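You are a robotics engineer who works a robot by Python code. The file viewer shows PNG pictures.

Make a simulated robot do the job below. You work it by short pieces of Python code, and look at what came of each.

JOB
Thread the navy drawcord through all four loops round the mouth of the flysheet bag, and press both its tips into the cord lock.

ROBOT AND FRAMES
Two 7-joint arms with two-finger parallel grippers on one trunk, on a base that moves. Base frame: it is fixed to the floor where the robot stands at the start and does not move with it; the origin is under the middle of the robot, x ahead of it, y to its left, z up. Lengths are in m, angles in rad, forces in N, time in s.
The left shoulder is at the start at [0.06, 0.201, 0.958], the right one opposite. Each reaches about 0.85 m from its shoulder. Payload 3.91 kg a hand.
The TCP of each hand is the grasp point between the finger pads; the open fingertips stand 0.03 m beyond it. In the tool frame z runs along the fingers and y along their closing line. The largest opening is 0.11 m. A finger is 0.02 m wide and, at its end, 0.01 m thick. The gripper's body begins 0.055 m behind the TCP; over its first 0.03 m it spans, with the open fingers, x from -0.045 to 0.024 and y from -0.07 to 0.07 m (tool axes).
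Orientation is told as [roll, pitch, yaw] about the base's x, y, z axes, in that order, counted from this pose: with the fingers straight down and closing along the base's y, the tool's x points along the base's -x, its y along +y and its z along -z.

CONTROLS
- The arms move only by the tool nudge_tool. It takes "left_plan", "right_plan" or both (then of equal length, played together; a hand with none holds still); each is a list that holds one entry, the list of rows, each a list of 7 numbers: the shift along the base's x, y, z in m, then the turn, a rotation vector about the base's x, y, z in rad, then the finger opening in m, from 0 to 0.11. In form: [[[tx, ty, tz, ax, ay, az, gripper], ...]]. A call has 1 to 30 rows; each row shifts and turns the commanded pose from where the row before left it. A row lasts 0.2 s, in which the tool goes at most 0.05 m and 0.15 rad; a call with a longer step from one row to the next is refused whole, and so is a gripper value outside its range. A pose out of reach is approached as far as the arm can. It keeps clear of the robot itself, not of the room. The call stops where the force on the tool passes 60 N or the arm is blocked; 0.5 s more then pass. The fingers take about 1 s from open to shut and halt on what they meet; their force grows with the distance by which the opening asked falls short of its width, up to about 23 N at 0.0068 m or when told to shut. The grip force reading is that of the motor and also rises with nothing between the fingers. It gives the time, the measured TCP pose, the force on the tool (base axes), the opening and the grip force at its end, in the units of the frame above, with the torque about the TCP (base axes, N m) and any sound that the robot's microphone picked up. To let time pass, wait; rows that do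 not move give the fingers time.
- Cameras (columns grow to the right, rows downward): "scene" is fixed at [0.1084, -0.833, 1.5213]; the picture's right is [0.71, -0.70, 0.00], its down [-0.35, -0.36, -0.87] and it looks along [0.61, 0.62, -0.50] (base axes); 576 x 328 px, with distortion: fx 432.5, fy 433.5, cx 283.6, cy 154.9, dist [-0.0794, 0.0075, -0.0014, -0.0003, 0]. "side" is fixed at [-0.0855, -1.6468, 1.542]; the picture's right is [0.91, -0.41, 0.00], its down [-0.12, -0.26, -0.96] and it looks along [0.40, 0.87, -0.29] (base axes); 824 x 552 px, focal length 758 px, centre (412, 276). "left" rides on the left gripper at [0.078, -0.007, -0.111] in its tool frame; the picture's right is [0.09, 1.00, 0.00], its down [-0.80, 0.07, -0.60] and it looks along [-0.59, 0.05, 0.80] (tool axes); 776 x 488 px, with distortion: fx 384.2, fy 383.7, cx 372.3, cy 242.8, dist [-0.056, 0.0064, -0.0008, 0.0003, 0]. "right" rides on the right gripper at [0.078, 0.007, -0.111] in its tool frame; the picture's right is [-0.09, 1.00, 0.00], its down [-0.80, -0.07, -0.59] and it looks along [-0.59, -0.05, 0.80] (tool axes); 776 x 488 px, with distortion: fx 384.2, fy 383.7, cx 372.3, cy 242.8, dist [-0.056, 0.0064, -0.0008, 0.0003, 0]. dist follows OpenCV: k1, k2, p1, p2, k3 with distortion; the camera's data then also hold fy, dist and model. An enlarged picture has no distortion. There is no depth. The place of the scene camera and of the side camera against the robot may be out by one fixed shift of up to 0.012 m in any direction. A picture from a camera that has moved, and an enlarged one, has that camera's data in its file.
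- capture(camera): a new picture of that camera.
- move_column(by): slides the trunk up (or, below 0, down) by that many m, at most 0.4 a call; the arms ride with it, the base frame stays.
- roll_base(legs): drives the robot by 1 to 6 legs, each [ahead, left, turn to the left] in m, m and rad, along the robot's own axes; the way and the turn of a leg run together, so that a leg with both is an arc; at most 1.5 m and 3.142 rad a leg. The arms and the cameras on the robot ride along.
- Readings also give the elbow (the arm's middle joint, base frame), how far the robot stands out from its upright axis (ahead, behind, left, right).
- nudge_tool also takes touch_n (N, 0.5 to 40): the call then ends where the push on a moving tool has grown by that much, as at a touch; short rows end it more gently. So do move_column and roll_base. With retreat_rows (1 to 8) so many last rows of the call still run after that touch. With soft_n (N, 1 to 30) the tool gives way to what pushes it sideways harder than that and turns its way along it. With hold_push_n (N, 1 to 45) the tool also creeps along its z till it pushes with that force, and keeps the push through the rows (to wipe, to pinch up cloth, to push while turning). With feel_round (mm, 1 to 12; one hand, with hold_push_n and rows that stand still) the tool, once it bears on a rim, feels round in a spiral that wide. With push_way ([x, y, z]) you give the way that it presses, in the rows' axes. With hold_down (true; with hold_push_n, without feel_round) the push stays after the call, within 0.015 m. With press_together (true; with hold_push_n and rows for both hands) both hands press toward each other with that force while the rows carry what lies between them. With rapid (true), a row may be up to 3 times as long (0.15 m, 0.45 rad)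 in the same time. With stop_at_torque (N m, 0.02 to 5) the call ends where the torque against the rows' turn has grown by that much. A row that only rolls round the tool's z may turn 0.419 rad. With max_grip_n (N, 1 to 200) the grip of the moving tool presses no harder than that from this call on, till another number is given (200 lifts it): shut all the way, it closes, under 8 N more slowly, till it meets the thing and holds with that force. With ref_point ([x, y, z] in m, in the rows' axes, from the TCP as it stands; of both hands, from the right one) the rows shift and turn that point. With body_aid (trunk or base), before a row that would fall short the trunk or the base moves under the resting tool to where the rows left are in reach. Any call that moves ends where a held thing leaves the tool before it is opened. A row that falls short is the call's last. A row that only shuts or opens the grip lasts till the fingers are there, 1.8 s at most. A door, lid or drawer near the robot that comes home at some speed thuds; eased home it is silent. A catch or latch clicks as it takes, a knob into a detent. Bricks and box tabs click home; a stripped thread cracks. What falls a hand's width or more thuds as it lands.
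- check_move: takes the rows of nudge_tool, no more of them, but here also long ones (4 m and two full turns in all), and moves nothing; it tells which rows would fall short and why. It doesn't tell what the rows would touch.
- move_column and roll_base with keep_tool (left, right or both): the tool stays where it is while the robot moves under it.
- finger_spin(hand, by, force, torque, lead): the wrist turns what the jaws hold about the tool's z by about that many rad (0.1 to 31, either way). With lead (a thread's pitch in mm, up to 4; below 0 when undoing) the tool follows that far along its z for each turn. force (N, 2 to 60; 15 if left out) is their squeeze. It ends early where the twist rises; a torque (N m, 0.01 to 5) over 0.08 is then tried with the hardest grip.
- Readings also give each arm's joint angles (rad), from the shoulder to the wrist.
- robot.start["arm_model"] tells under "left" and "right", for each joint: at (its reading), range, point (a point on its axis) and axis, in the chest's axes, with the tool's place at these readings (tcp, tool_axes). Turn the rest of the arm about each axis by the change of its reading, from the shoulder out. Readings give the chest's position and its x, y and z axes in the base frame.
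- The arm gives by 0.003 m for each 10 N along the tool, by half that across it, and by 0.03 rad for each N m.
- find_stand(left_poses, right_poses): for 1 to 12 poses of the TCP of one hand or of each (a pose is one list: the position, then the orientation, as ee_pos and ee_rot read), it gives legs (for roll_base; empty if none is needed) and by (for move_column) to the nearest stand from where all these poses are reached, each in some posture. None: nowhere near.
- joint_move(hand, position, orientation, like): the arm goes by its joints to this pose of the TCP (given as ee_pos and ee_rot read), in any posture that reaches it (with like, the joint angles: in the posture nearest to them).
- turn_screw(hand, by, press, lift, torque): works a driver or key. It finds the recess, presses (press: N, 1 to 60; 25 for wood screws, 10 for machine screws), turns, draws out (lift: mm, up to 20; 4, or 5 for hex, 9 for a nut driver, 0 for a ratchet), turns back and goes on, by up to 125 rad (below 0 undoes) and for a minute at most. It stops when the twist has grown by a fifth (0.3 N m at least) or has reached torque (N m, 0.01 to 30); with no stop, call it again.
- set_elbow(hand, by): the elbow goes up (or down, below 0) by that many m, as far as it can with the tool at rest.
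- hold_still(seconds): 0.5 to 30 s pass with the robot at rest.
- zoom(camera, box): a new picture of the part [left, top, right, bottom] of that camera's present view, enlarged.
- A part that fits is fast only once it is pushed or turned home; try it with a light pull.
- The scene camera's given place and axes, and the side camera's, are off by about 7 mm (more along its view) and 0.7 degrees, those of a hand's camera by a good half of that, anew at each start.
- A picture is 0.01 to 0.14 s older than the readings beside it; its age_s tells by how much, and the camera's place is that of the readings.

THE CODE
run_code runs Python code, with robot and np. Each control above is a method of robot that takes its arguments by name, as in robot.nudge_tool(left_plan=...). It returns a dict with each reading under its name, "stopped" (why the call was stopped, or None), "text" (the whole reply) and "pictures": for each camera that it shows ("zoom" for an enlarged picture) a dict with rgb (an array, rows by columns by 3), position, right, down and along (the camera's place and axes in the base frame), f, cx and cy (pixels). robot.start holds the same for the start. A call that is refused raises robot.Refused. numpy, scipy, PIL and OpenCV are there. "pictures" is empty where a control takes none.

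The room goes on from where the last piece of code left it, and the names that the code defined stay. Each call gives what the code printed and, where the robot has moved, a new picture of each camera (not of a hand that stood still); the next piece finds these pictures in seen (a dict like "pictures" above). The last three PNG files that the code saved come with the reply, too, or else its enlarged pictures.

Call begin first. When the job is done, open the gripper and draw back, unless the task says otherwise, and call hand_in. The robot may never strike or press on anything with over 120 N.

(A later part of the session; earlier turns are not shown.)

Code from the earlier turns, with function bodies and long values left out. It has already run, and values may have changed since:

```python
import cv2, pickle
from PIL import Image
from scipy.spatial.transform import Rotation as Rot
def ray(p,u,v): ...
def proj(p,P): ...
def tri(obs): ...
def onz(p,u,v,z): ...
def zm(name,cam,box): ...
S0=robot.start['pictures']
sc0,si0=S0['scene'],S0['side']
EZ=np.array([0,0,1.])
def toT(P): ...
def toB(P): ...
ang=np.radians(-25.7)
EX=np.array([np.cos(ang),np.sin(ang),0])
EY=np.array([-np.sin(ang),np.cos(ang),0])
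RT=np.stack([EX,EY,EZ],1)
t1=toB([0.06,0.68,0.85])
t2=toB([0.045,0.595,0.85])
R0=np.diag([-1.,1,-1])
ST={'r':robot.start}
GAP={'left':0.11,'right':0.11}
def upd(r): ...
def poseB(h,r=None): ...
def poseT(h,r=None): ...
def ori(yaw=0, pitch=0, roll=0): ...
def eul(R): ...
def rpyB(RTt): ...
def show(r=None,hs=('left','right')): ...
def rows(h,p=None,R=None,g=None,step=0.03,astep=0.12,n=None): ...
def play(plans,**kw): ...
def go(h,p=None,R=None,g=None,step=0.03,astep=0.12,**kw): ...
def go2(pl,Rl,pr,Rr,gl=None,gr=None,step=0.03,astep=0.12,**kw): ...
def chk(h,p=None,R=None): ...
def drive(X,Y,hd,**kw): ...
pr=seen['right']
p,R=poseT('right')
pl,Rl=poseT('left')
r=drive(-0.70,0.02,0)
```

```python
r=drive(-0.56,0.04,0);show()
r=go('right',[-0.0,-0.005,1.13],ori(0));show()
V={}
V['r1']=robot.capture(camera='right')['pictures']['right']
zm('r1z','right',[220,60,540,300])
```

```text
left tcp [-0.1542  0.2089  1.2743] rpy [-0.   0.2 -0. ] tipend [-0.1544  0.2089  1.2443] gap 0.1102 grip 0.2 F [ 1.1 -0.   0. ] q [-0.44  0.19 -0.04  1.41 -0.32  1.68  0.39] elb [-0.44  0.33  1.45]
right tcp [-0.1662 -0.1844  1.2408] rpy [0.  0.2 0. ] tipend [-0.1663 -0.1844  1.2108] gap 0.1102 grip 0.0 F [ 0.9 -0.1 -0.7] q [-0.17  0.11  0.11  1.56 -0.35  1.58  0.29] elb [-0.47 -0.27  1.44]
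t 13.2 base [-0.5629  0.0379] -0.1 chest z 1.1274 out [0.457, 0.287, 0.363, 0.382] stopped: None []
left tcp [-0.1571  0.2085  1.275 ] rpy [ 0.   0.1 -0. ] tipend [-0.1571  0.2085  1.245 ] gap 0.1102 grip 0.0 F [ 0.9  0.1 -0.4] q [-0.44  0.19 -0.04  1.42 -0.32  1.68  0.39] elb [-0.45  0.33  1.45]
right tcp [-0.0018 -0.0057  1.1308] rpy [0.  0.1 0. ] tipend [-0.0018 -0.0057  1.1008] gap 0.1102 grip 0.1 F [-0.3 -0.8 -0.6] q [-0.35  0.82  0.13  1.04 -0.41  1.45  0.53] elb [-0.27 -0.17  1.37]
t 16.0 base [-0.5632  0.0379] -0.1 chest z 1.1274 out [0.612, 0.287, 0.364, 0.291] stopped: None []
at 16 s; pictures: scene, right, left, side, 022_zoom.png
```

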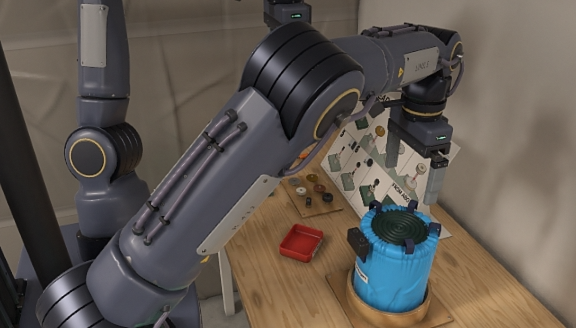

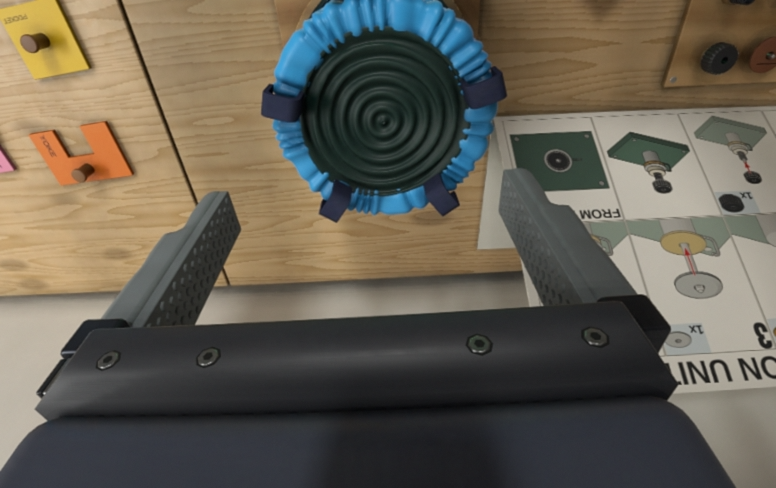

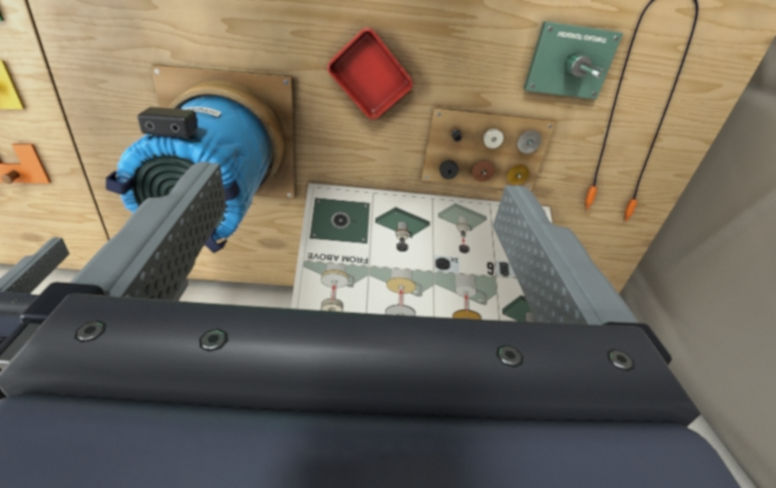

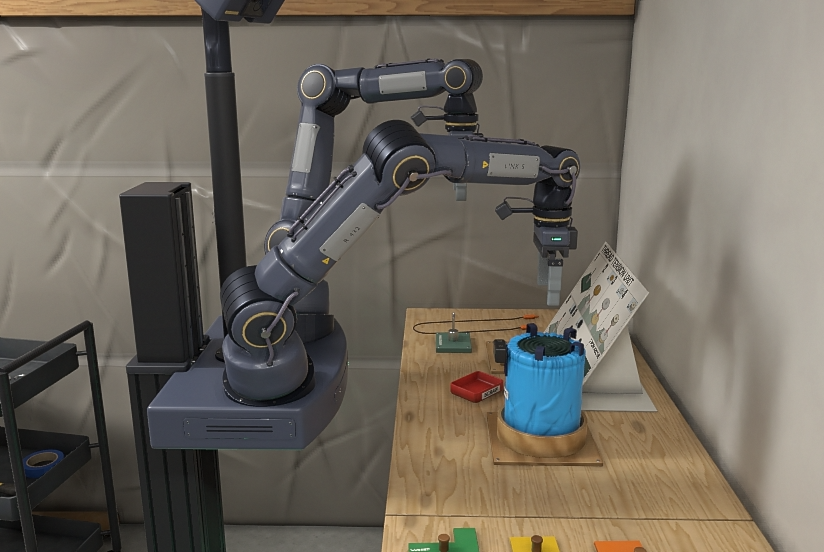

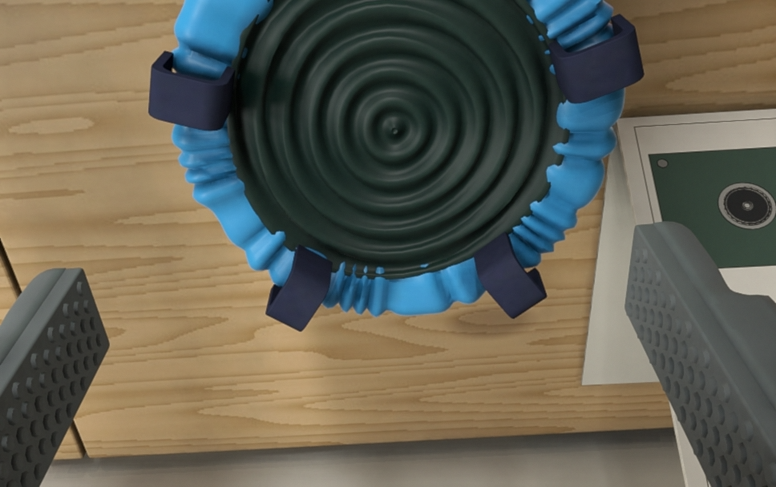

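```python
CAMN={}
for h in ('left','right'):
    p,R=poseB(h,robot.start);c=S0[h]
    CAMN[h]=(R.T@(c['position']-p),R.T@np.stack([c['right'],c['down'],c['along']],1))
print(CAMN)
CAL={'left':np.zeros(6),'right':np.zeros(6),'scene':np.zeros(6),'side':np.zeros(6)}
def camT(pic,cal=None):
    # calibrated camera in the table frame
    cam=pic['cam'];cal=CAL[cam] if cal is None else cal
    Rc=np.stack([pic['right'],pic['down'],pic['along']],1)
    pos=np.array(pic['position'])+Rc@cal[:3]
    Rc=RT.T@Rc@Rot.from_rotvec(cal[3:]).as_matrix()
    q=dict(pic);q.update(position=toT(pos),right=Rc[:,0],down=Rc[:,1],along=Rc[:,2]);return q
def cap(cam):
    pic=dict(robot.capture(camera=cam)['pictures'][cam]);pic['cam']=cam
    if cam in('left','right'): pic['tcp']=poseT(cam)
    return pic
def zat(cam,P,half=65,full=None):
    full=full or cap(cam)
    u,v=proj(camT(full),P);H,W=full['rgb'].shape[:2]
    hh=half*H/W
    u=np.clip(u,half,W-half);v=np.clip(v,hh,H-hh)
    pic=dict(robot.zoom(camera=cam,box=[float(u-half),float(v-hh),float(u+half),float(v+hh)])['pictures']['zoom']);pic['cam']=cam
    if cam in('left','right'): pic['tcp']=poseT(cam)
    return pic
def sheet(pics,name,cols=3,scale=0.5):
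    ims=[cv2.resize(p['rgb'] if isinstance(p,dict) else p,(int(776*scale),int(488*scale)),interpolation=cv2.INTER_AREA) for p in pics]
    while len(ims)%cols: ims.append(np.zeros_like(ims[0]))
    Image.fromarray(np.vstack([np.hstack(ims[i:i+cols]) for i in range(0,len(ims),cols)])).save(name)
LK=np.array([-0.0856,0,1.0127]);CT=np.array([0,0,1.008])
CV={'right':[],'left':[]}
def calviews(h,lst):
    for yaw,pit,off,z in lst:
        R=ori(yaw,pit)
        p=np.array([-0.05,0,z])-off*R[:,0]*[1,1,0]
        r=go(h,p,R)
        if r['stopped']: break
        f=cap(h)
        CV[h].append((f,zat(h,LK,65,f),zat(h,CT,65,f)))
        show(hs=[h])
calviews('right',[(0,0,0.02,1.10),(50,0,0.03,1.10),(100,0,0.04,1.10),(0,-25,0.0,1.12),(-50,0,0.03,1.10),(-100,0,0.04,1.10),(-150,0,0.03,1.12)])
sheet([v[1] for v in CV['right']],'a.png');sheet([v[2] for v in CV['right']],'b.png');sheet([v[0] for v in CV['right']],'c.png')
```

```text
{'left': (array([ 0.0779, -0.0079, -0.1119]), array([[ 0.0876, -0.8011, -0.5921],
       [ 0.9961,  0.0691,  0.0539],
       [-0.0022, -0.5945,  0.8041]])), 'right': (array([ 0.0798,  0.0067, -0.1123]), array([[-0.0873, -0.8004, -0.5931],
       [ 0.9962, -0.0709, -0.0509],
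       [-0.0013, -0.5953,  0.8035]]))}
right tcp [-0.0305  0.0015  1.0997] rpy [-0.1  0.   0. ] tipend [-0.0305  0.0015  1.0697] gap 0.1102 grip 0.1 F [0.4 0.3 0. ] q [-0.36  0.77  0.13  1.24 -0.42  1.32  0.6 ] elb [-0.28 -0.17  1.38]
t 16.8 base [-0.5632  0.0379] -0.1 chest z 1.1274 out [0.584, 0.287, 0.364, 0.292] stopped: None []
right tcp [-0.0283  0.0217  1.1004] rpy [ 0.2 -0.2 50. ] tipend [-0.0283  0.0218  1.0704] gap 0.1102 grip 0.0 F [-0.3 -0.1  0.7] q [-0.3   0.82  0.3   1.19 -0.52  1.37 -0.18] elb [-0.27 -0.18  1.37]
t 18.8 base [-0.5632  0.0379] -0.1 chest z 1.1274 out [0.595, 0.287, 0.364, 0.29] stopped: None []
right tcp [-0.0575  0.0387  1.1   ] rpy [ -0.1   0.1 100. ] tipend [-0.0574  0.0387  1.07  ] gap 0.1102 grip 0.0 F [0.1 0.  0. ] q [-0.24  0.81  0.49  1.3  -0.64  1.38 -0.9 ] elb [-0.26 -0.19  1.37]
t 20.7 base [-0.5632  0.0379] -0.1 chest z 1.1274 out [0.575, 0.287, 0.364, 0.303] stopped: None []
right tcp [-0.0518  0.      1.1199] rpy [  0.  -25.2  -0.1] tipend [-0.0391 -0.      1.0927] gap 0.1102 grip 0.0 F [-0.   0.5 -0.5] q [-0.5   0.52  0.05  1.67 -0.74  0.86  0.94] elb [-0.35 -0.19  1.43]
t 24.2 base [-0.5632  0.0379] -0.1 chest z 1.1274 out [0.533, 0.287, 0.364, 0.295] stopped: None []
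right tcp [-0.0308 -0.0218  1.0986] rpy [ -0.2   0.1 -49.8] tipend [-0.0309 -0.0218  1.0686] gap 0.1102 grip 0.1 F [-0.1 -0.2  0.6] q [-0.41  0.74 -0.03  1.28 -0.31  1.28  1.37] elb [-0.3  -0.17  1.39]
t 26.5 base [-0.5632  0.0379] -0.1 chest z 1.1274 out [0.593, 0.287, 0.364, 0.293] stopped: None []
right tcp [-0.0572 -0.0393  1.0994] rpy [  0.1  -0.2 -99.8] tipend [-0.0572 -0.0394  1.0694] gap 0.1102 grip 0.0 F [0.2 0.4 0. ] q [-0.54  0.65 -0.24  1.42 -0.2   1.21  2.16] elb [-0.33 -0.16  1.41]
t 28.6 base [-0.5632  0.0379] -0.1 chest z 1.1274 out [0.576, 0.287, 0.364, 0.296] stopped: None []
right tcp [-0.0767 -0.0145  1.1217] rpy [   0.1   -0.  -150.1] tipend [-0.0767 -0.0145  1.0917] gap 0.1102 grip 0.1 F [0.4 0.1 0.4] q [-0.76  0.65 -0.47  1.42 -0.05  1.24  3.  ] elb [-0.35 -0.13  1.43]
t 30.7 base [-0.5632  0.0379] -0.1 chest z 1.1269 out [0.584, 0.287, 0.364, 0.298] stopped: None []
at 31 s; pictures: scene, right, side, a.png, b.png, c.png
```

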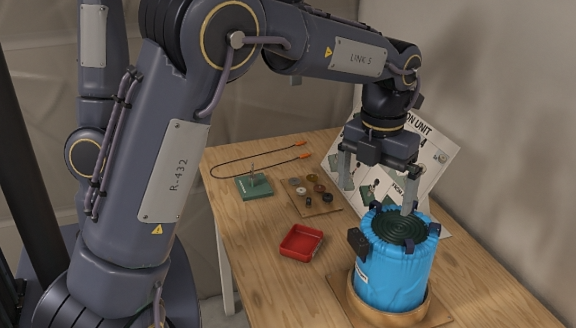

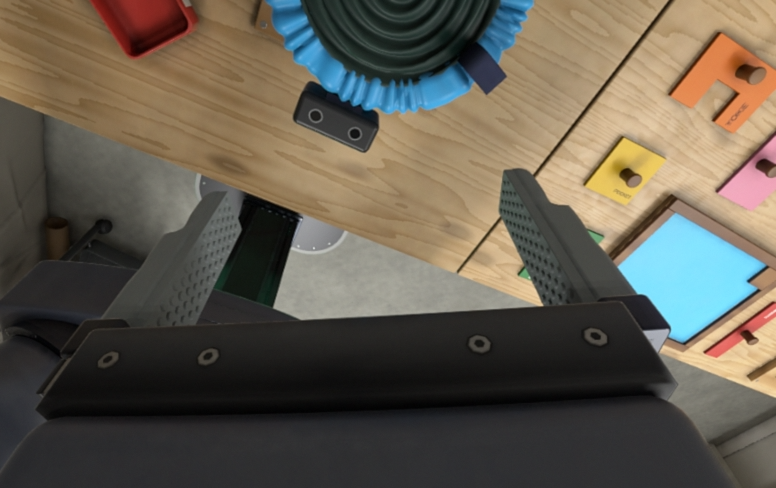

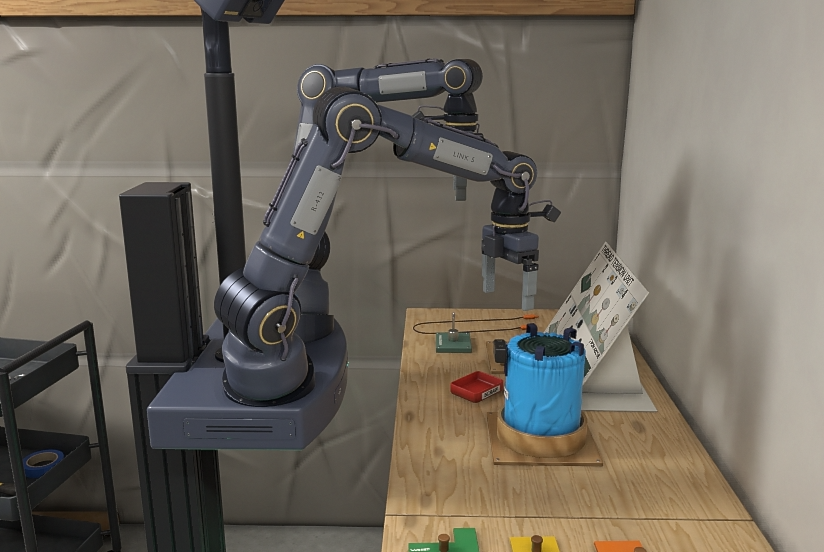

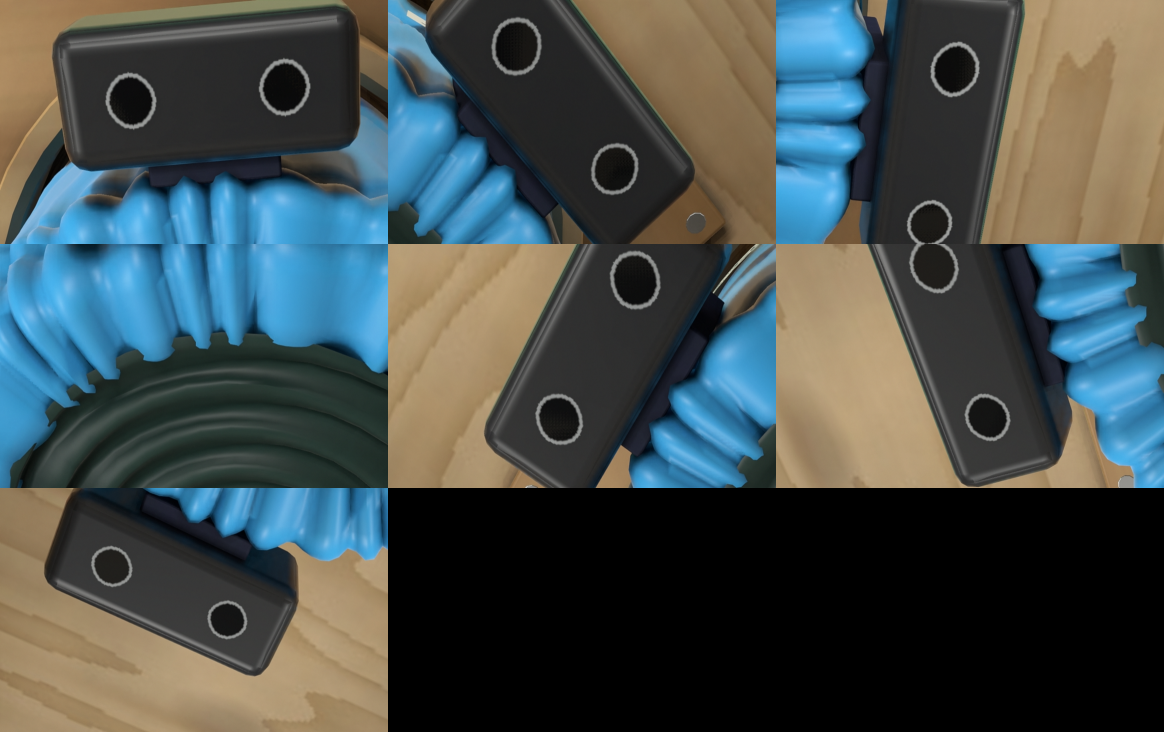

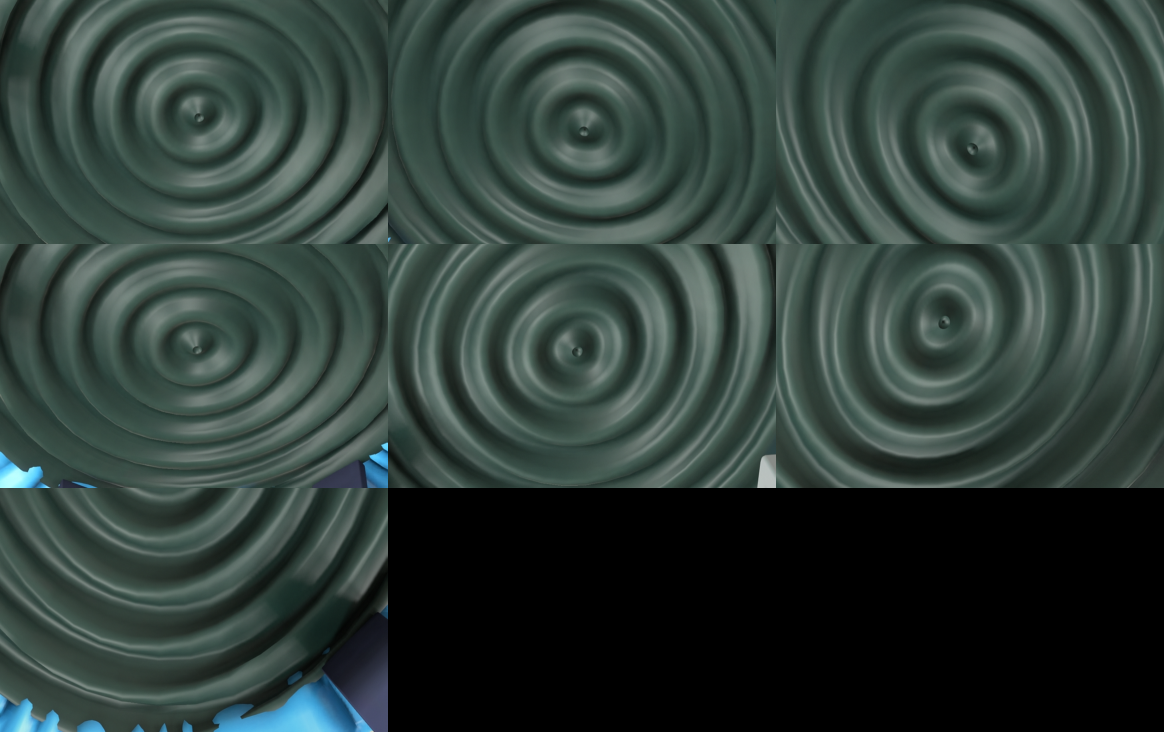

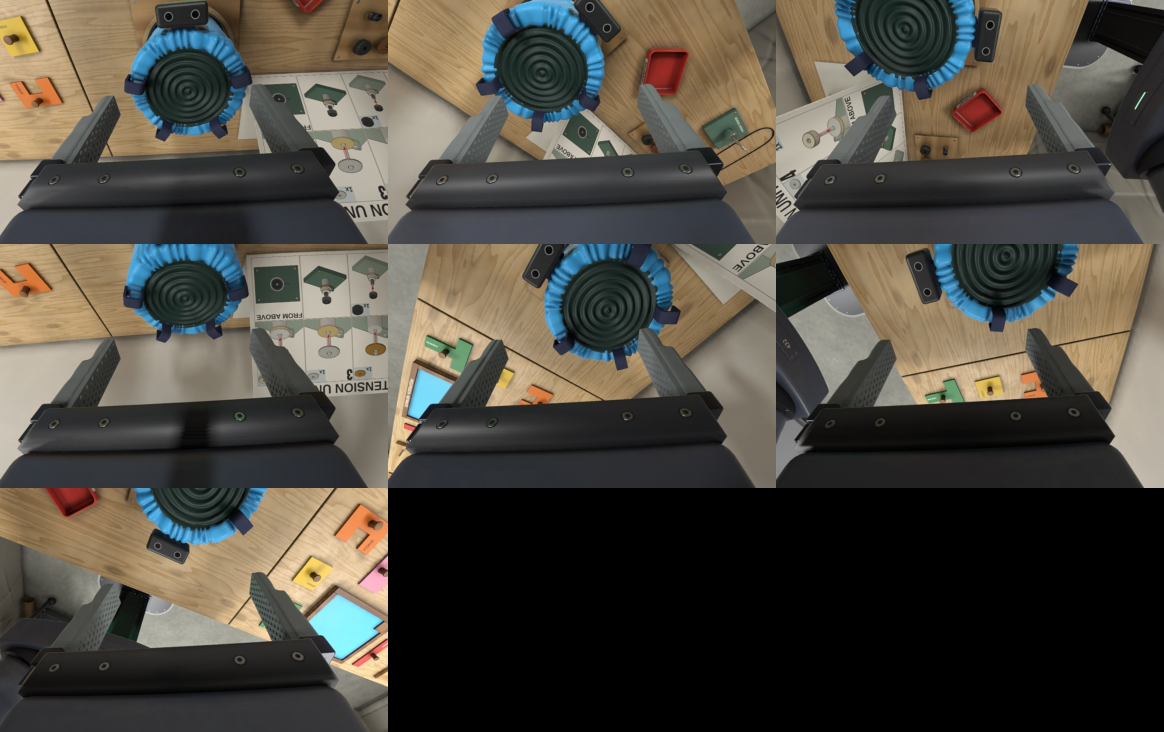

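```python
for f,a,b in CV['right']:
    p,R=f['tcp'];c=camT(f,np.zeros(6))
    print(R.T@(c['position']-p), R.T@c['along'], R.T@c['right'],np.array(a['position'])-f['position'])
from scipy.optimize import least_squares
def ringfit(pic,u,v,rad=62):
    g=pic['rgb'].astype(float).mean(2)
    for it in range(2):
        P=[]
        for t in np.linspace(0,2*np.pi,48,endpoint=False):
            rr=np.arange(rad*0.4,rad,0.5);x=u+rr*np.cos(t);y=v+rr*np.sin(t)
            if x.min()<0 or y.min()<0 or x.max()>g.shape[1]-1 or y.max()>g.shape[0]-1: continue
            s=cv2.remap(g.astype(np.float32),x.astype(np.float32)[None],y.astype(np.float32)[None],cv2.INTER_LINEAR)[0]
            w=np.clip(s-(s.max()+np.median(s))/2,0,None)
            if w.sum()>0: r0=(w*rr).sum()/w.sum();P.append((u+r0*np.cos(t),v+r0*np.sin(t)))
        (u,v),ax,_=cv2.fitEllipse(np.array(P,np.float32))
    return u,v,ax
obs=[]
hl={0:((285,87),(131,100)),1:((614,168),(516,46)),2:((930,221),(955,69)),4:((635,280),(559,419)),5:((934,266),(987,416)),6:((111,566),(227,619))}
cd={0:(199,118),1:(584,131),2:(973,148.5),3:(197,350),4:(577,351.5),5:(944.5,322.5)}
def loc(i,uv): return 2*(uv[0]-388*(i%3)),2*(uv[1]-244*(i//3))
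for i,(a,b) in hl.items():
    for k,uv in (('hL',a),('hR',b)):
        u,v,ax=ringfit(CV['right'][i][1],*loc(i,uv));print(i,k,round(u,1),round(v,1),np.round(ax,1));obs.append((CV['right'][i][1],k,u,v))
for i,uv in cd.items(): obs.append((CV['right'][i][2],'ctr',*loc(i,uv)))
F0={'hL':np.array([-0.0854,0.0122,1.0127]),'hR':np.array([-0.0858,-0.0127,1.0127]),'ctr':CT.copy()}
def bundle(obs,F0,cams):
    ks=list(F0)
    def res(x):
        cal={c:x[6*i:6*i+6] for i,c in enumerate(cams)};F={k:x[6*len(cams)+3*i:6*len(cams)+3*i+3] for i,k in enumerate(ks)}
        out=[]
        for pic,k,u,v in obs:
            c=camT(pic,cal.get(pic['cam']));d=np.linalg.norm(F[k]-c['position'])
            out+=list((proj(c,F[k])-[u,v])/c['f']*d/0.0004)
        for c in cams:
            s=1 if c in('left','right') else 2
            out+=list(cal[c][:3]/0.003/s)+list(cal[c][3:]/0.006/s)
        return np.array(out)
    x0=np.concatenate([CAL[c] for c in cams]+[F0[k] for k in ks])
    s=least_squares(res,x0,x_scale=0.001)
    sd=np.sqrt(np.diag(np.linalg.inv(s.jac.T@s.jac)))
    for i,c in enumerate(cams): print(c,s.x[6*i:6*i+6],'sd',sd[6*i:6*i+6])
    F={k:s.x[6*len(cams)+3*i:6*len(cams)+3*i+3] for i,k in enumerate(ks)}
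    for i,k in enumerate(ks): print(k,F[k],'sd',sd[6*len(cams)+3*i:6*len(cams)+3*i+3])
    print('res mm',(s.fun[:2*len(obs)]*0.4).round(2))
    return {c:s.x[6*i:6*i+6] for i,c in enumerate(cams)},F
cal,F=bundle(obs,F0,['right'])
```

```text
[ 0.0781  0.0068 -0.1113] [-0.5925 -0.0534  0.8038] [-0.0886  0.9961  0.0007] [0. 0. 0.]
[ 0.0784  0.0068 -0.1117] [-0.59   -0.0503  0.8058] [-0.0862  0.9963 -0.001 ] [0. 0. 0.]
[ 0.0773  0.0083 -0.1107] [-0.593  -0.0506  0.8037] [-0.0887  0.9961 -0.0028] [0. 0. 0.]
[ 0.0786  0.0081 -0.1106] [-0.5934 -0.0525  0.8032] [-0.0875  0.9961  0.0006] [0. 0. 0.]
[ 0.078   0.0068 -0.1115] [-0.5903 -0.0519  0.8055] [-0.0881  0.9961 -0.0005] [0. 0. 0.]
[ 0.0778  0.0059 -0.1121] [-0.5939 -0.0519  0.8029] [-0.0886  0.996  -0.0012] [0. 0. 0.]
[ 0.0789  0.0066 -0.1124] [-0.5921 -0.0508  0.8043] [-0.0847  0.9964  0.0005] [0. 0. 0.]
0 hL 568.8 173.9 [ 92.8 104.4]
0 hR 261.5 201.0 [ 91.7 103.1]
1 hL 453.0 336.9 [86.1 97.5]
1 hR 256.6 92.3 [ 92.7 108.2]
2 hL 306.9 446.2 [80.9 87.5]
2 hR 357.5 138.2 [ 88.1 101.5]
4 hL 494.0 71.7 [ 92.4 109.9]
4 hR 342.1 349.6 [84.7 97.8]
5 hL 315.7 43.3 [ 86.8 103.5]
5 hR 422.6 345.7 [79.3 90.3]
6 hL 223.2 156.2 [71.4 79.2]
6 hR 454.2 262.7 [70.  74.2]
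right [ 0.0025 -0.0018 -0.0012  0.0023 -0.0005 -0.0001] sd [0.001  0.0012 0.0018 0.0045 0.0049 0.0047]
hL [-0.0852  0.0172  1.0006] sd [0.0004 0.0003 0.0016]
hR [-0.0854 -0.0091  1.0005] sd [0.0004 0.0002 0.0016]
ctr [0.0012 0.0031 0.9983] sd [0.0006 0.0003 0.0013]
res mm [-0.18 -0.43 -0.21 -0.42  0.71  0.21  0.85  0.21 -0.5  -0.13 -0.52 -0.17
 -0.13  0.41 -0.14  0.44  0.43 -0.28  0.48 -0.18 -0.03  0.27 -0.04  0.19
 -0.3  -0.43  0.7   0.18 -0.65  0.06 -0.14  0.01 -0.47  0.3   0.11 -0.23]
at 31 s; pictures: none, as the robot has not moved
```

```python
CAL['right']=cal['right'];FT=F
LK=(F['hL']+F['hR'])/2;CT=F['ctr'].copy()
r=go('right',[0.001,0.003,1.09],ori(0),g=0.0);show(hs=['right'])
r=go('right',[0.001,0.003,1.045],ori(0));show(hs=['right'])
V['closed']=cap('right')
r=go('right',[0.001,0.003,1.018],step=0.001,touch_n=2.0);show(hs=['right'])
r=upd(robot.hold_still(seconds=1));show(hs=['right'])
V['touch_side']=zat('side',[0,0,1.02],68)
V['touch_r']=zat('right',[0,0,1.0],100)
```

```text
right tcp [0.0011 0.0017 1.0909] rpy [-0.1  0.1  0.1] tipend [0.001  0.0017 1.0609] gap 0.0 grip 16.7 F [-0.1 -0.3  0.2] q [-0.36  0.86  0.09  1.09 -0.4   1.35  0.54] elb [-0.26 -0.15  1.36]
t 35.6 base [-0.5632  0.0379] -0.1 chest z 1.1269 out [0.615, 0.287, 0.364, 0.292] stopped: None []
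right tcp [0.0013 0.0034 1.0441] rpy [-0.2  0.2 -0. ] tipend [0.0012 0.0033 1.0141] gap 0.0 grip 16.5 F [ 0.3 -0.3 -0.6] q [-0.34  0.91  0.07  1.17 -0.41  1.24  0.56] elb [-0.25 -0.15  1.35]
t 36.5 base [-0.5632  0.0379] -0.1 chest z 1.1269 out [0.615, 0.287, 0.364, 0.291] stopped: None []
STOPPED stopped in row 19 (right hand): the force on the tool changed by as much as was asked; the commanded pose now lies on the row's line, as far along as the tool got
right tcp [0.0008 0.0027 1.0278] rpy [-0.2  0.   0. ] tipend [0.0008 0.0026 0.9978] gap 0.0 grip 16.4 F [ 0.  -0.8  1.2] q [-0.34  0.93  0.07  1.18 -0.41  1.2   0.56] elb [-0.25 -0.15  1.35]
t 40.8 base [-0.5632  0.0379] -0.1 chest z 1.1269 out [0.615, 0.287, 0.364, 0.291] stopped: stopped in row 19 (right hand): the force on the tool changed by as much as was asked; the commanded pose now lies on the row's line, as far along as the tool got []
right tcp [0.0021 0.0025 1.0277] rpy [-0.1  0.   0. ] tipend [0.0021 0.0024 0.9977] gap 0.0 grip 15.8 F [0.  1.1 0.7] q [-0.34  0.93  0.07  1.18 -0.41  1.2   0.56] elb [-0.25 -0.15  1.34]
t 41.8 base [-0.5632  0.0379] -0.1 chest z 1.1269 out [0.616, 0.287, 0.364, 0.291] stopped: None []
at 42 s; pictures: scene, right, side, 059_zoom.png, 061_zoom.png
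```

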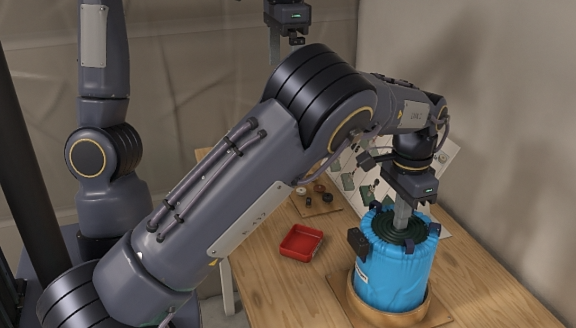

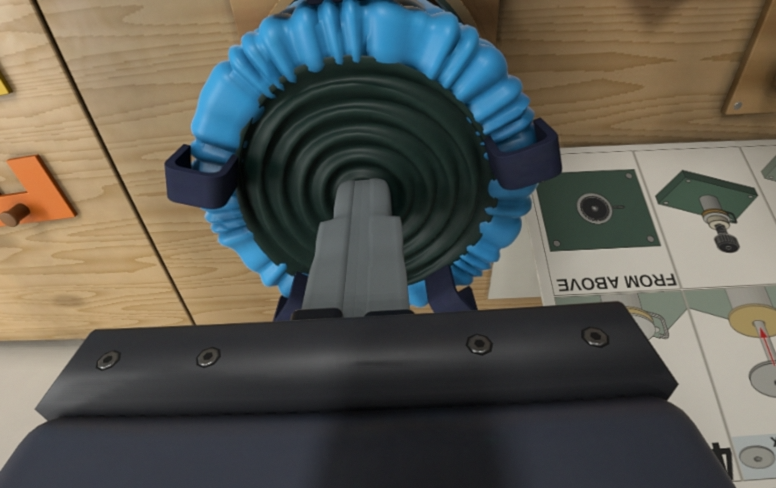

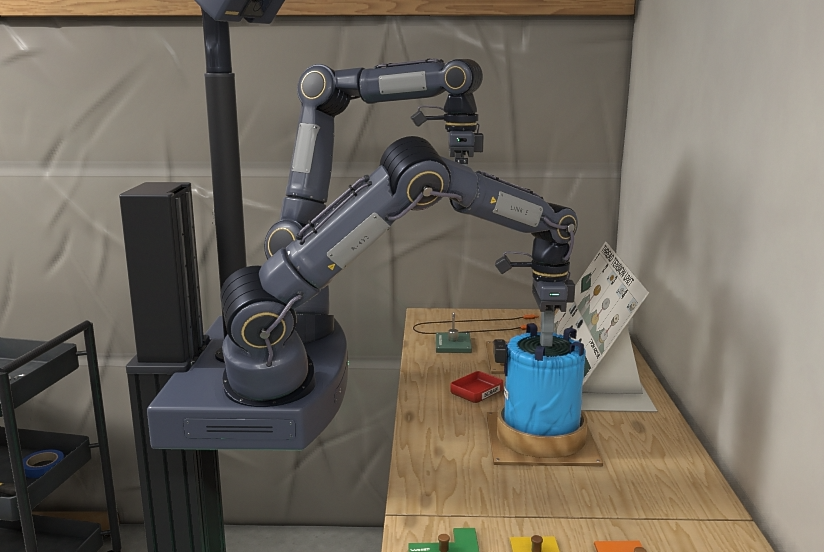

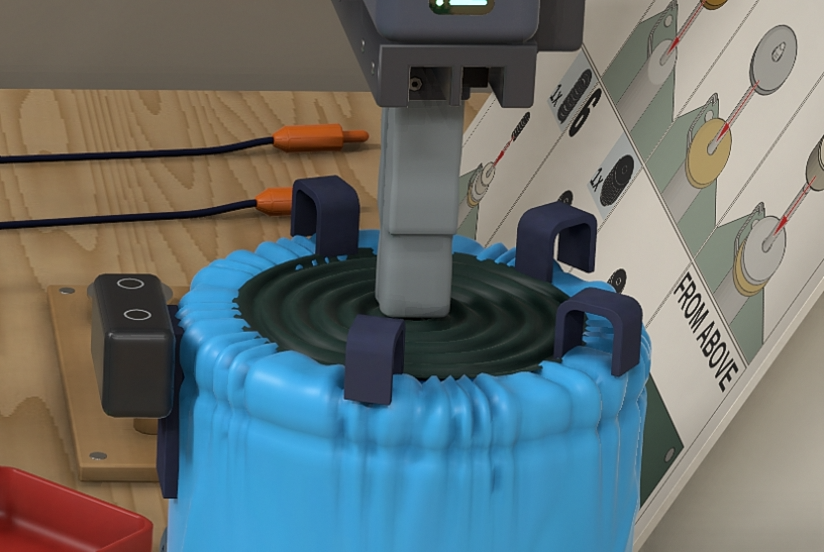

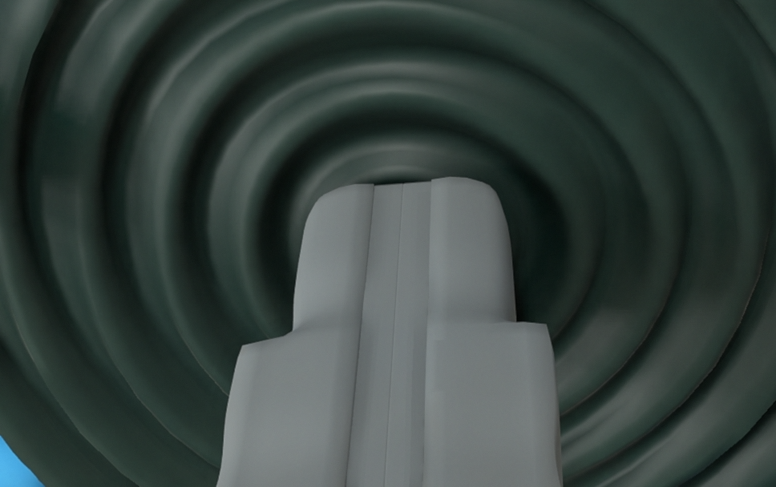

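```python
r=go('right',[0.001,0.003,1.08],ori(0))
LA={'a':108,'b':36,'c':-36,'d':-108}
def rad(a): return np.array([np.cos(np.radians(a)),np.sin(np.radians(a)),0])
def lc(k,z=1.008,r=0.063): 
    p=CT+r*rad(LA[k]);p[2]=z;return p
LV=[]
R=ori(-18,-35)
r=go('right',lc('d')+0.045*rad(-18)+[0,0,0.055],R);show(hs=['right'])
f=cap('right');LV.append(zat('right',lc('d'),65,f))
R=ori(18,-35)
r=go('right',lc('a')+0.045*rad(18)+[0,0,0.055],R);show(hs=['right'])
f=cap('right');LV.append(zat('right',lc('a'),65,f))
```

```text
right tcp [ 0.0265 -0.0714  1.0619] rpy [  0.3 -34.9 -18.1] tipend [ 0.0428 -0.0766  1.0373] gap 0.0 grip 16.2 F [-0.5 -0.3  0.8] q [-0.6   0.7  -0.35  1.62 -0.86  0.6   1.26] elb [-0.32 -0.14  1.41]
t 44.3 base [-0.5632  0.0379] -0.1 chest z 1.1269 out [0.615, 0.287, 0.364, 0.297] stopped: None []
right tcp [0.0252 0.0784 1.0662] rpy [ -0.2 -35.1  17.7] tipend [0.0417 0.0835 1.0417] gap 0.0 grip 16.1 F [ 0.  -0.5  0. ] q [-0.53  0.79 -0.02  1.51 -0.81  0.52  0.76] elb [-0.3  -0.13  1.39]
t 46.0 base [-0.5632  0.0379] -0.1 chest z 1.1269 out [0.613, 0.287, 0.364, 0.296] stopped: None []
at 46 s; pictures: scene, right, side, 066_zoom.png, 069_zoom.png
```

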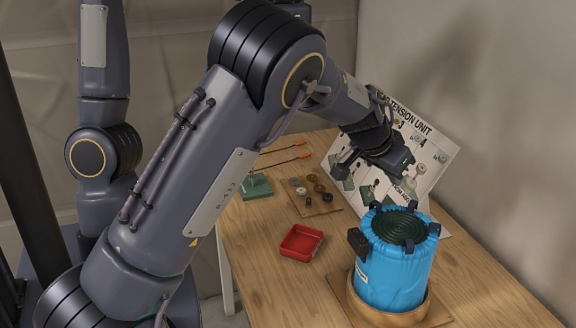

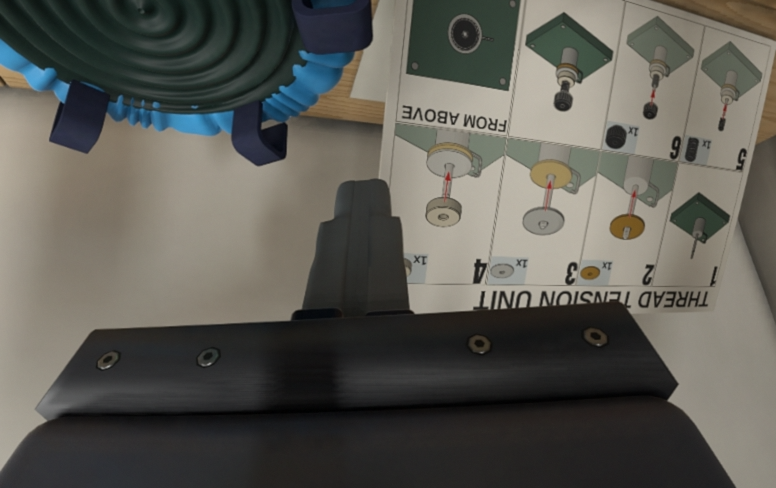

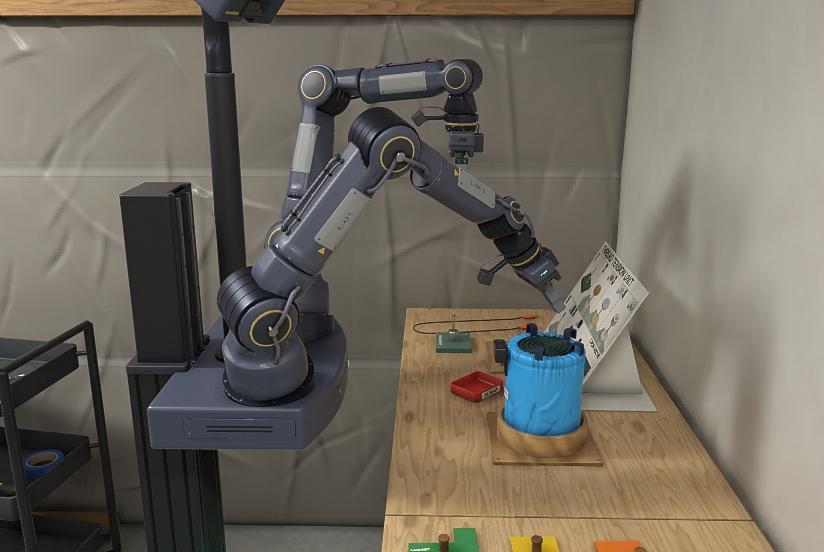

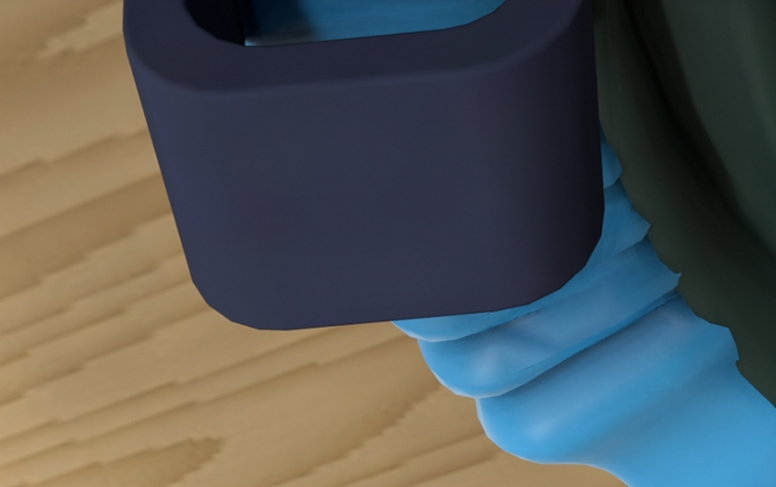

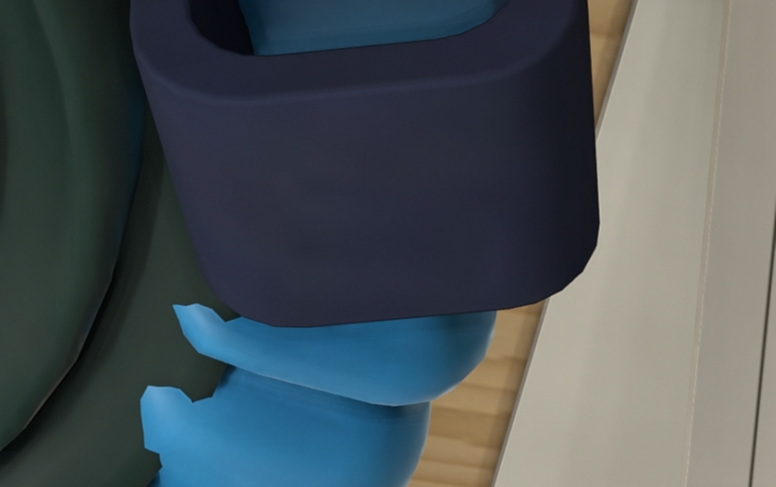

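```python
LV=[]
r=go('right',lc('a')-0.01*rad(18)+[0,0,0.055],ori(18,-45));show(hs=['right'])
f=cap('right');LV.append(zat('right',lc('a'),80,f))
r=go('right',lc('d')-0.01*rad(-18)+[0,0,0.055],ori(-18,-45));show(hs=['right'])
f=cap('right');LV.append(zat('right',lc('d'),80,f))
r=go('right',CT*[1,1,0]+[0.035,0,1.075],ori(0,25));show(hs=['right'])
f=cap('right');V['top']=f
LV.append(zat('right',CT,200,f))
```

```text
right tcp [-0.0309  0.0587  1.0626] rpy [  0.7 -44.8  17.9] tipend [-0.0109  0.0655  1.0413] gap 0.0 grip 16.4 F [0.8 0.5 0.4] q [-0.96  0.73 -0.58  1.87 -1.28  0.06  1.44] elb [-0.37 -0.07  1.43]
t 46.9 base [-0.5632  0.0379] -0.1 chest z 1.1278 out [0.561, 0.287, 0.364, 0.297] stopped: None []
right tcp [-0.0277 -0.0539  1.0639] rpy [ -0.1 -45.1 -18. ] tipend [-0.0075 -0.0605  1.0427] gap 0.0 grip 16.1 F [0.1 0.3 1.1] q [-1.06  0.77 -0.77  1.9  -1.08  0.37  1.71] elb [-0.39 -0.05  1.43]
t 48.6 base [-0.5632  0.0379] -0.1 chest z 1.1275 out [0.565, 0.287, 0.364, 0.296] stopped: None []
>> right hand out of reach, approached as far as the arm can: row 11 (row 11: joint 6 at its end (1 is at the shoulder); short by 0.006 m and 0.07 rad)
right tcp [ 0.0334 -0.0011  1.0733] rpy [-0.7 21.  -1.3] tipend [ 0.0227 -0.0013  1.0453] gap 0.0 grip 16.5 F [ 0.2 -0.1  0.1] q [-0.35  1.32 -0.17  0.3  -0.06  1.98  0.34] elb [-0.19 -0.09  1.25]
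t 51.9 base [-0.5632  0.0379] -0.1 chest z 1.1285 out [0.726, 0.287, 0.364, 0.291] stopped: None []
at 52 s; pictures: scene, right, side, 073_zoom.png, 076_zoom.png, 079_zoom.png
```

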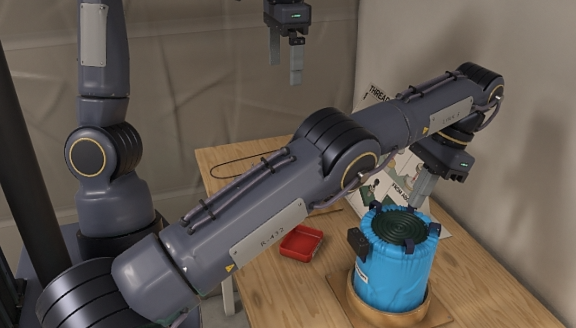

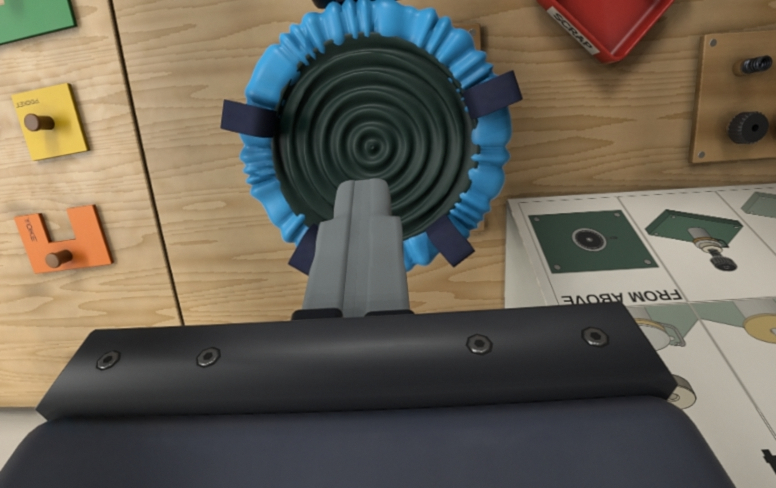

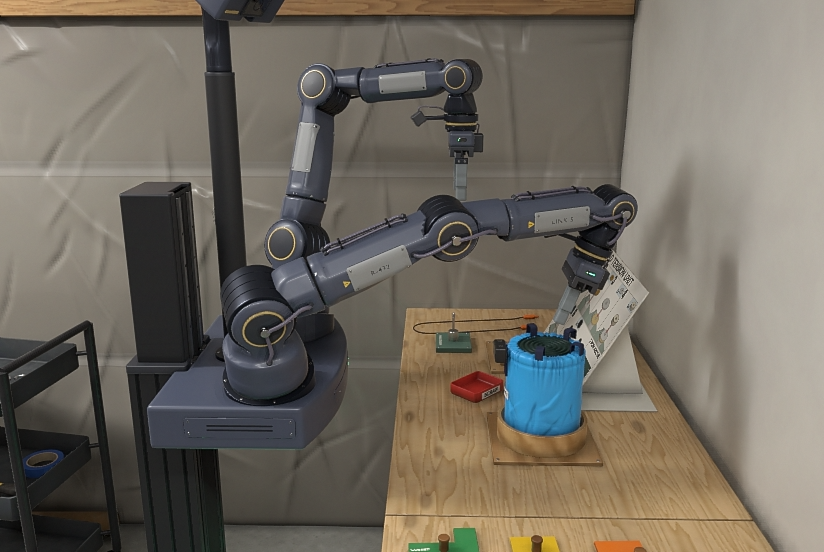

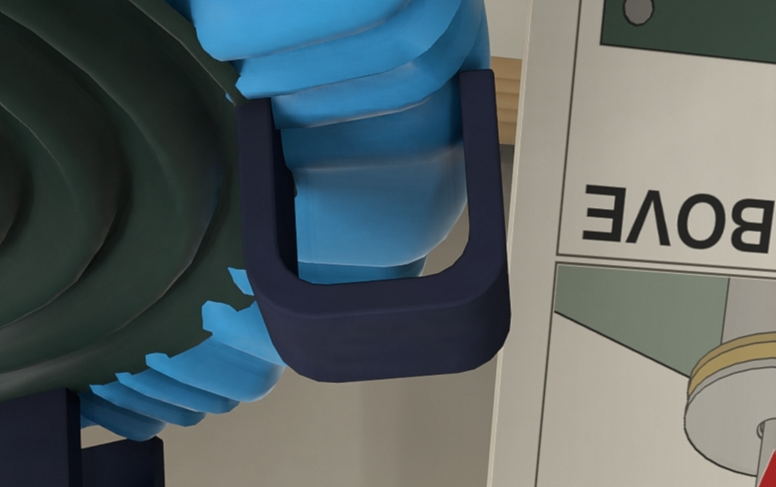

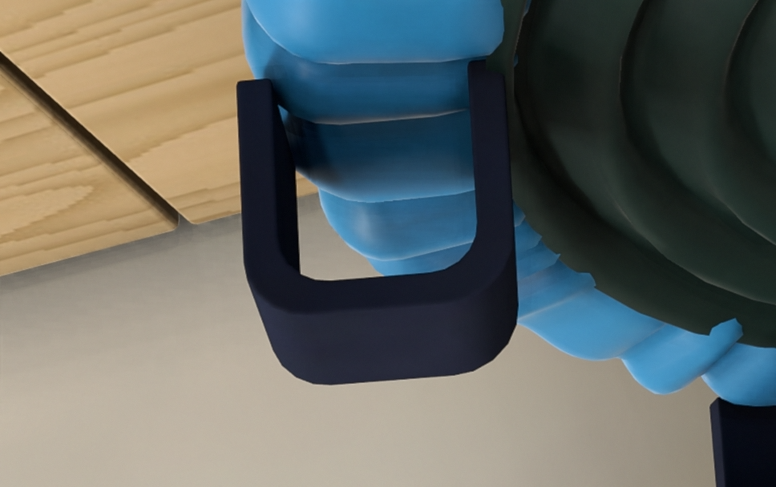

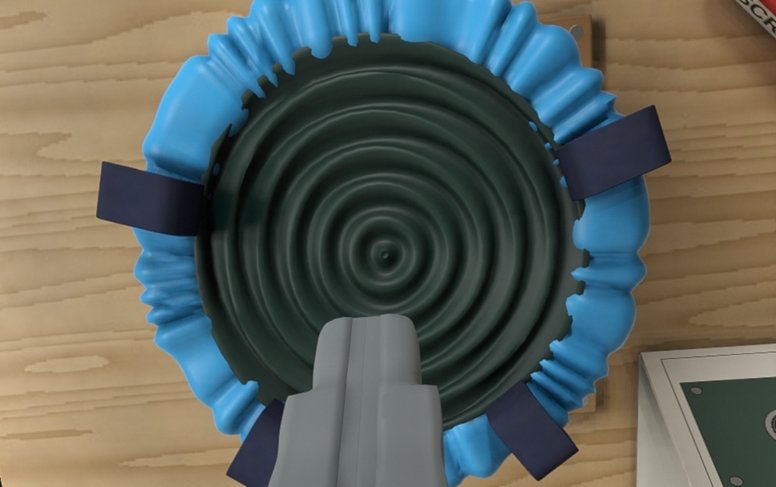

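```python
r=go('right',[-0.05,-0.2,1.15],ori(0));show(hs=['right'])
def onplane(pic,u,v,P,n):
    o,d=ray(camT(pic),u,v);return o+d*((np.array(P)-o)@n)/(d@n)
def lcoord(k,P):
    d=np.array(P)-CT*[1,1,0];return np.array([d@rad(LA[k]),d@rad(LA[k]+90),d[2]])
for (u,v) in [(559,146),(571,199),(654,106),(671,160)]: print('a top',lcoord('a',onplane(LV[2],u,v,[0,0,1.015],EZ)))
for (u,v) in [(103,162),(97,217),(203,186),(197,236)]: print('d top',lcoord('d',onplane(LV[2],u,v,[0,0,1.015],EZ)))
for (u,v) in [(526,382),(487,417),(578,450),(537,481)]: print('b top',lcoord('b',onplane(LV[2],u,v,[0,0,1.015],EZ)))
n=rad(108+90)
for (u,v) in [(238,105),(271,99),(459,71),(492,70),(277,250),(468,240),(370,281),(372,310)]: print('a face',lcoord('a',onplane(LV[0],u,v,lc('a')+0.006*n,n)))
print('a back',lcoord('a',onplane(LV[0],390,380,lc('a')-0.006*n,n)))
n=rad(-108-90)
for (u,v) in [(237,82),(270,80),(470,62),(504,70),(279,245),(477,230),(380,277),(382,308)]: print('d face',lcoord('d',onplane(LV[1],u,v,lc('d')+0.006*n,n)))
print('d back',lcoord('d',onplane(LV[1],390,381,lc('d')-0.006*n,n)))
LP=dict(r=0.063,a=0.012,t=0.003,zt=1.019,zb=0.998,b=0.006,rc=0.006)
def loop_lines(k):
    out=[]
    for s in (-1,1):
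        for ins in (0,LP['t']):
            a=LP['a']-ins;zt=LP['zt']-ins;rc=LP['rc']-ins
            pr=[(-a,LP['zb'])]+[(-a+rc-rc*np.cos(t),zt-rc+rc*np.sin(t)) for t in np.linspace(0,np.pi/2,5)]+[(a-rc+rc*np.sin(t),zt-rc+rc*np.cos(t)) for t in np.linspace(0,np.pi/2,5)]+[(a,LP['zb'])]
            out.append(np.array([lc(k,z,LP['r']+x)+s*LP['b']*rad(LA[k]+90) for x,z in pr]))
    return out
def overlay(pic,lines,col=(0,255,0),im=None):
    im=np.ascontiguousarray(pic['rgb']).copy() if im is None else im;c=camT(pic)
    for L in lines:
        L=np.atleast_2d(L)
        if (((L-c['position'])@c['along'])<0.01).any(): continue
        uv=np.atleast_2d(proj(c,L))
        if np.abs(uv).max()>1e4: continue
        if len(uv)==1: cv2.circle(im,tuple(np.round(uv[0]).astype(int).tolist()),3,col,1,cv2.LINE_AA)
        else: cv2.polylines(im,[np.round(uv*16).astype(np.int32)],False,col,1,cv2.LINE_AA,4)
    return im
def all_loops(): return sum([loop_lines(k) for k in 'abcd'],[])
sheet([overlay(p,all_loops()) for p in LV+[CV['right'][1][0]]],'a.png',2,1.0)
```

```text
right tcp [-0.0525 -0.1983  1.1496] rpy [-0.3 -0.1  0.1] tipend [-0.0524 -0.1984  1.1196] gap 0.0 grip 16.5 F [-0.8 -0.2  0.1] q [-0.35  0.48 -0.36  1.37 -0.2   1.33  0.07] elb [-0.36 -0.22  1.43]
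t 54.8 base [-0.5632  0.0379] -0.1 chest z 1.1282 out [0.555, 0.287, 0.363, 0.312] stopped: None []
a top [0.0488 0.0057 1.015 ]
a top [ 0.0473 -0.0071  1.015 ]
a top [0.0725 0.005  1.015 ]
a top [ 0.0725 -0.0083  1.015 ]
d top [ 0.0743 -0.0059  1.015 ]
d top [0.0744 0.0077 1.015 ]
d top [ 0.0485 -0.0056  1.015 ]
d top [0.0482 0.0068 1.015 ]
b top [0.0502 0.0055 1.015 ]
b top [ 0.0508 -0.0084  1.015 ]
b top [0.0742 0.0043 1.015 ]
b top [ 0.0739 -0.0097  1.015 ]
a face [0.0512 0.006  0.9968]
a face [0.0541 0.006  0.9966]
a face [0.0704 0.006  0.9957]
a face [0.0732 0.006  0.9959]
a face [0.0539 0.006  1.0104]
a face [0.0701 0.006  1.0111]
a face [0.0616 0.006  1.014 ]
a face [0.0616 0.006  1.0166]
a back [ 0.0619 -0.006   1.0177]
d face [ 0.0745 -0.006   0.9952]
d face [ 0.0717 -0.006   0.9953]
d face [ 0.0549 -0.006   0.9954]
d face [ 0.0521 -0.006   0.9964]
d face [ 0.0717 -0.006   1.0101]
d face [ 0.0553 -0.006   1.0104]
d face [ 0.0635 -0.006   1.0137]
d face [ 0.0635 -0.006   1.0164]
d back [0.0641 0.006  1.0174]
at 55 s; pictures: scene, right, side, a.png
```

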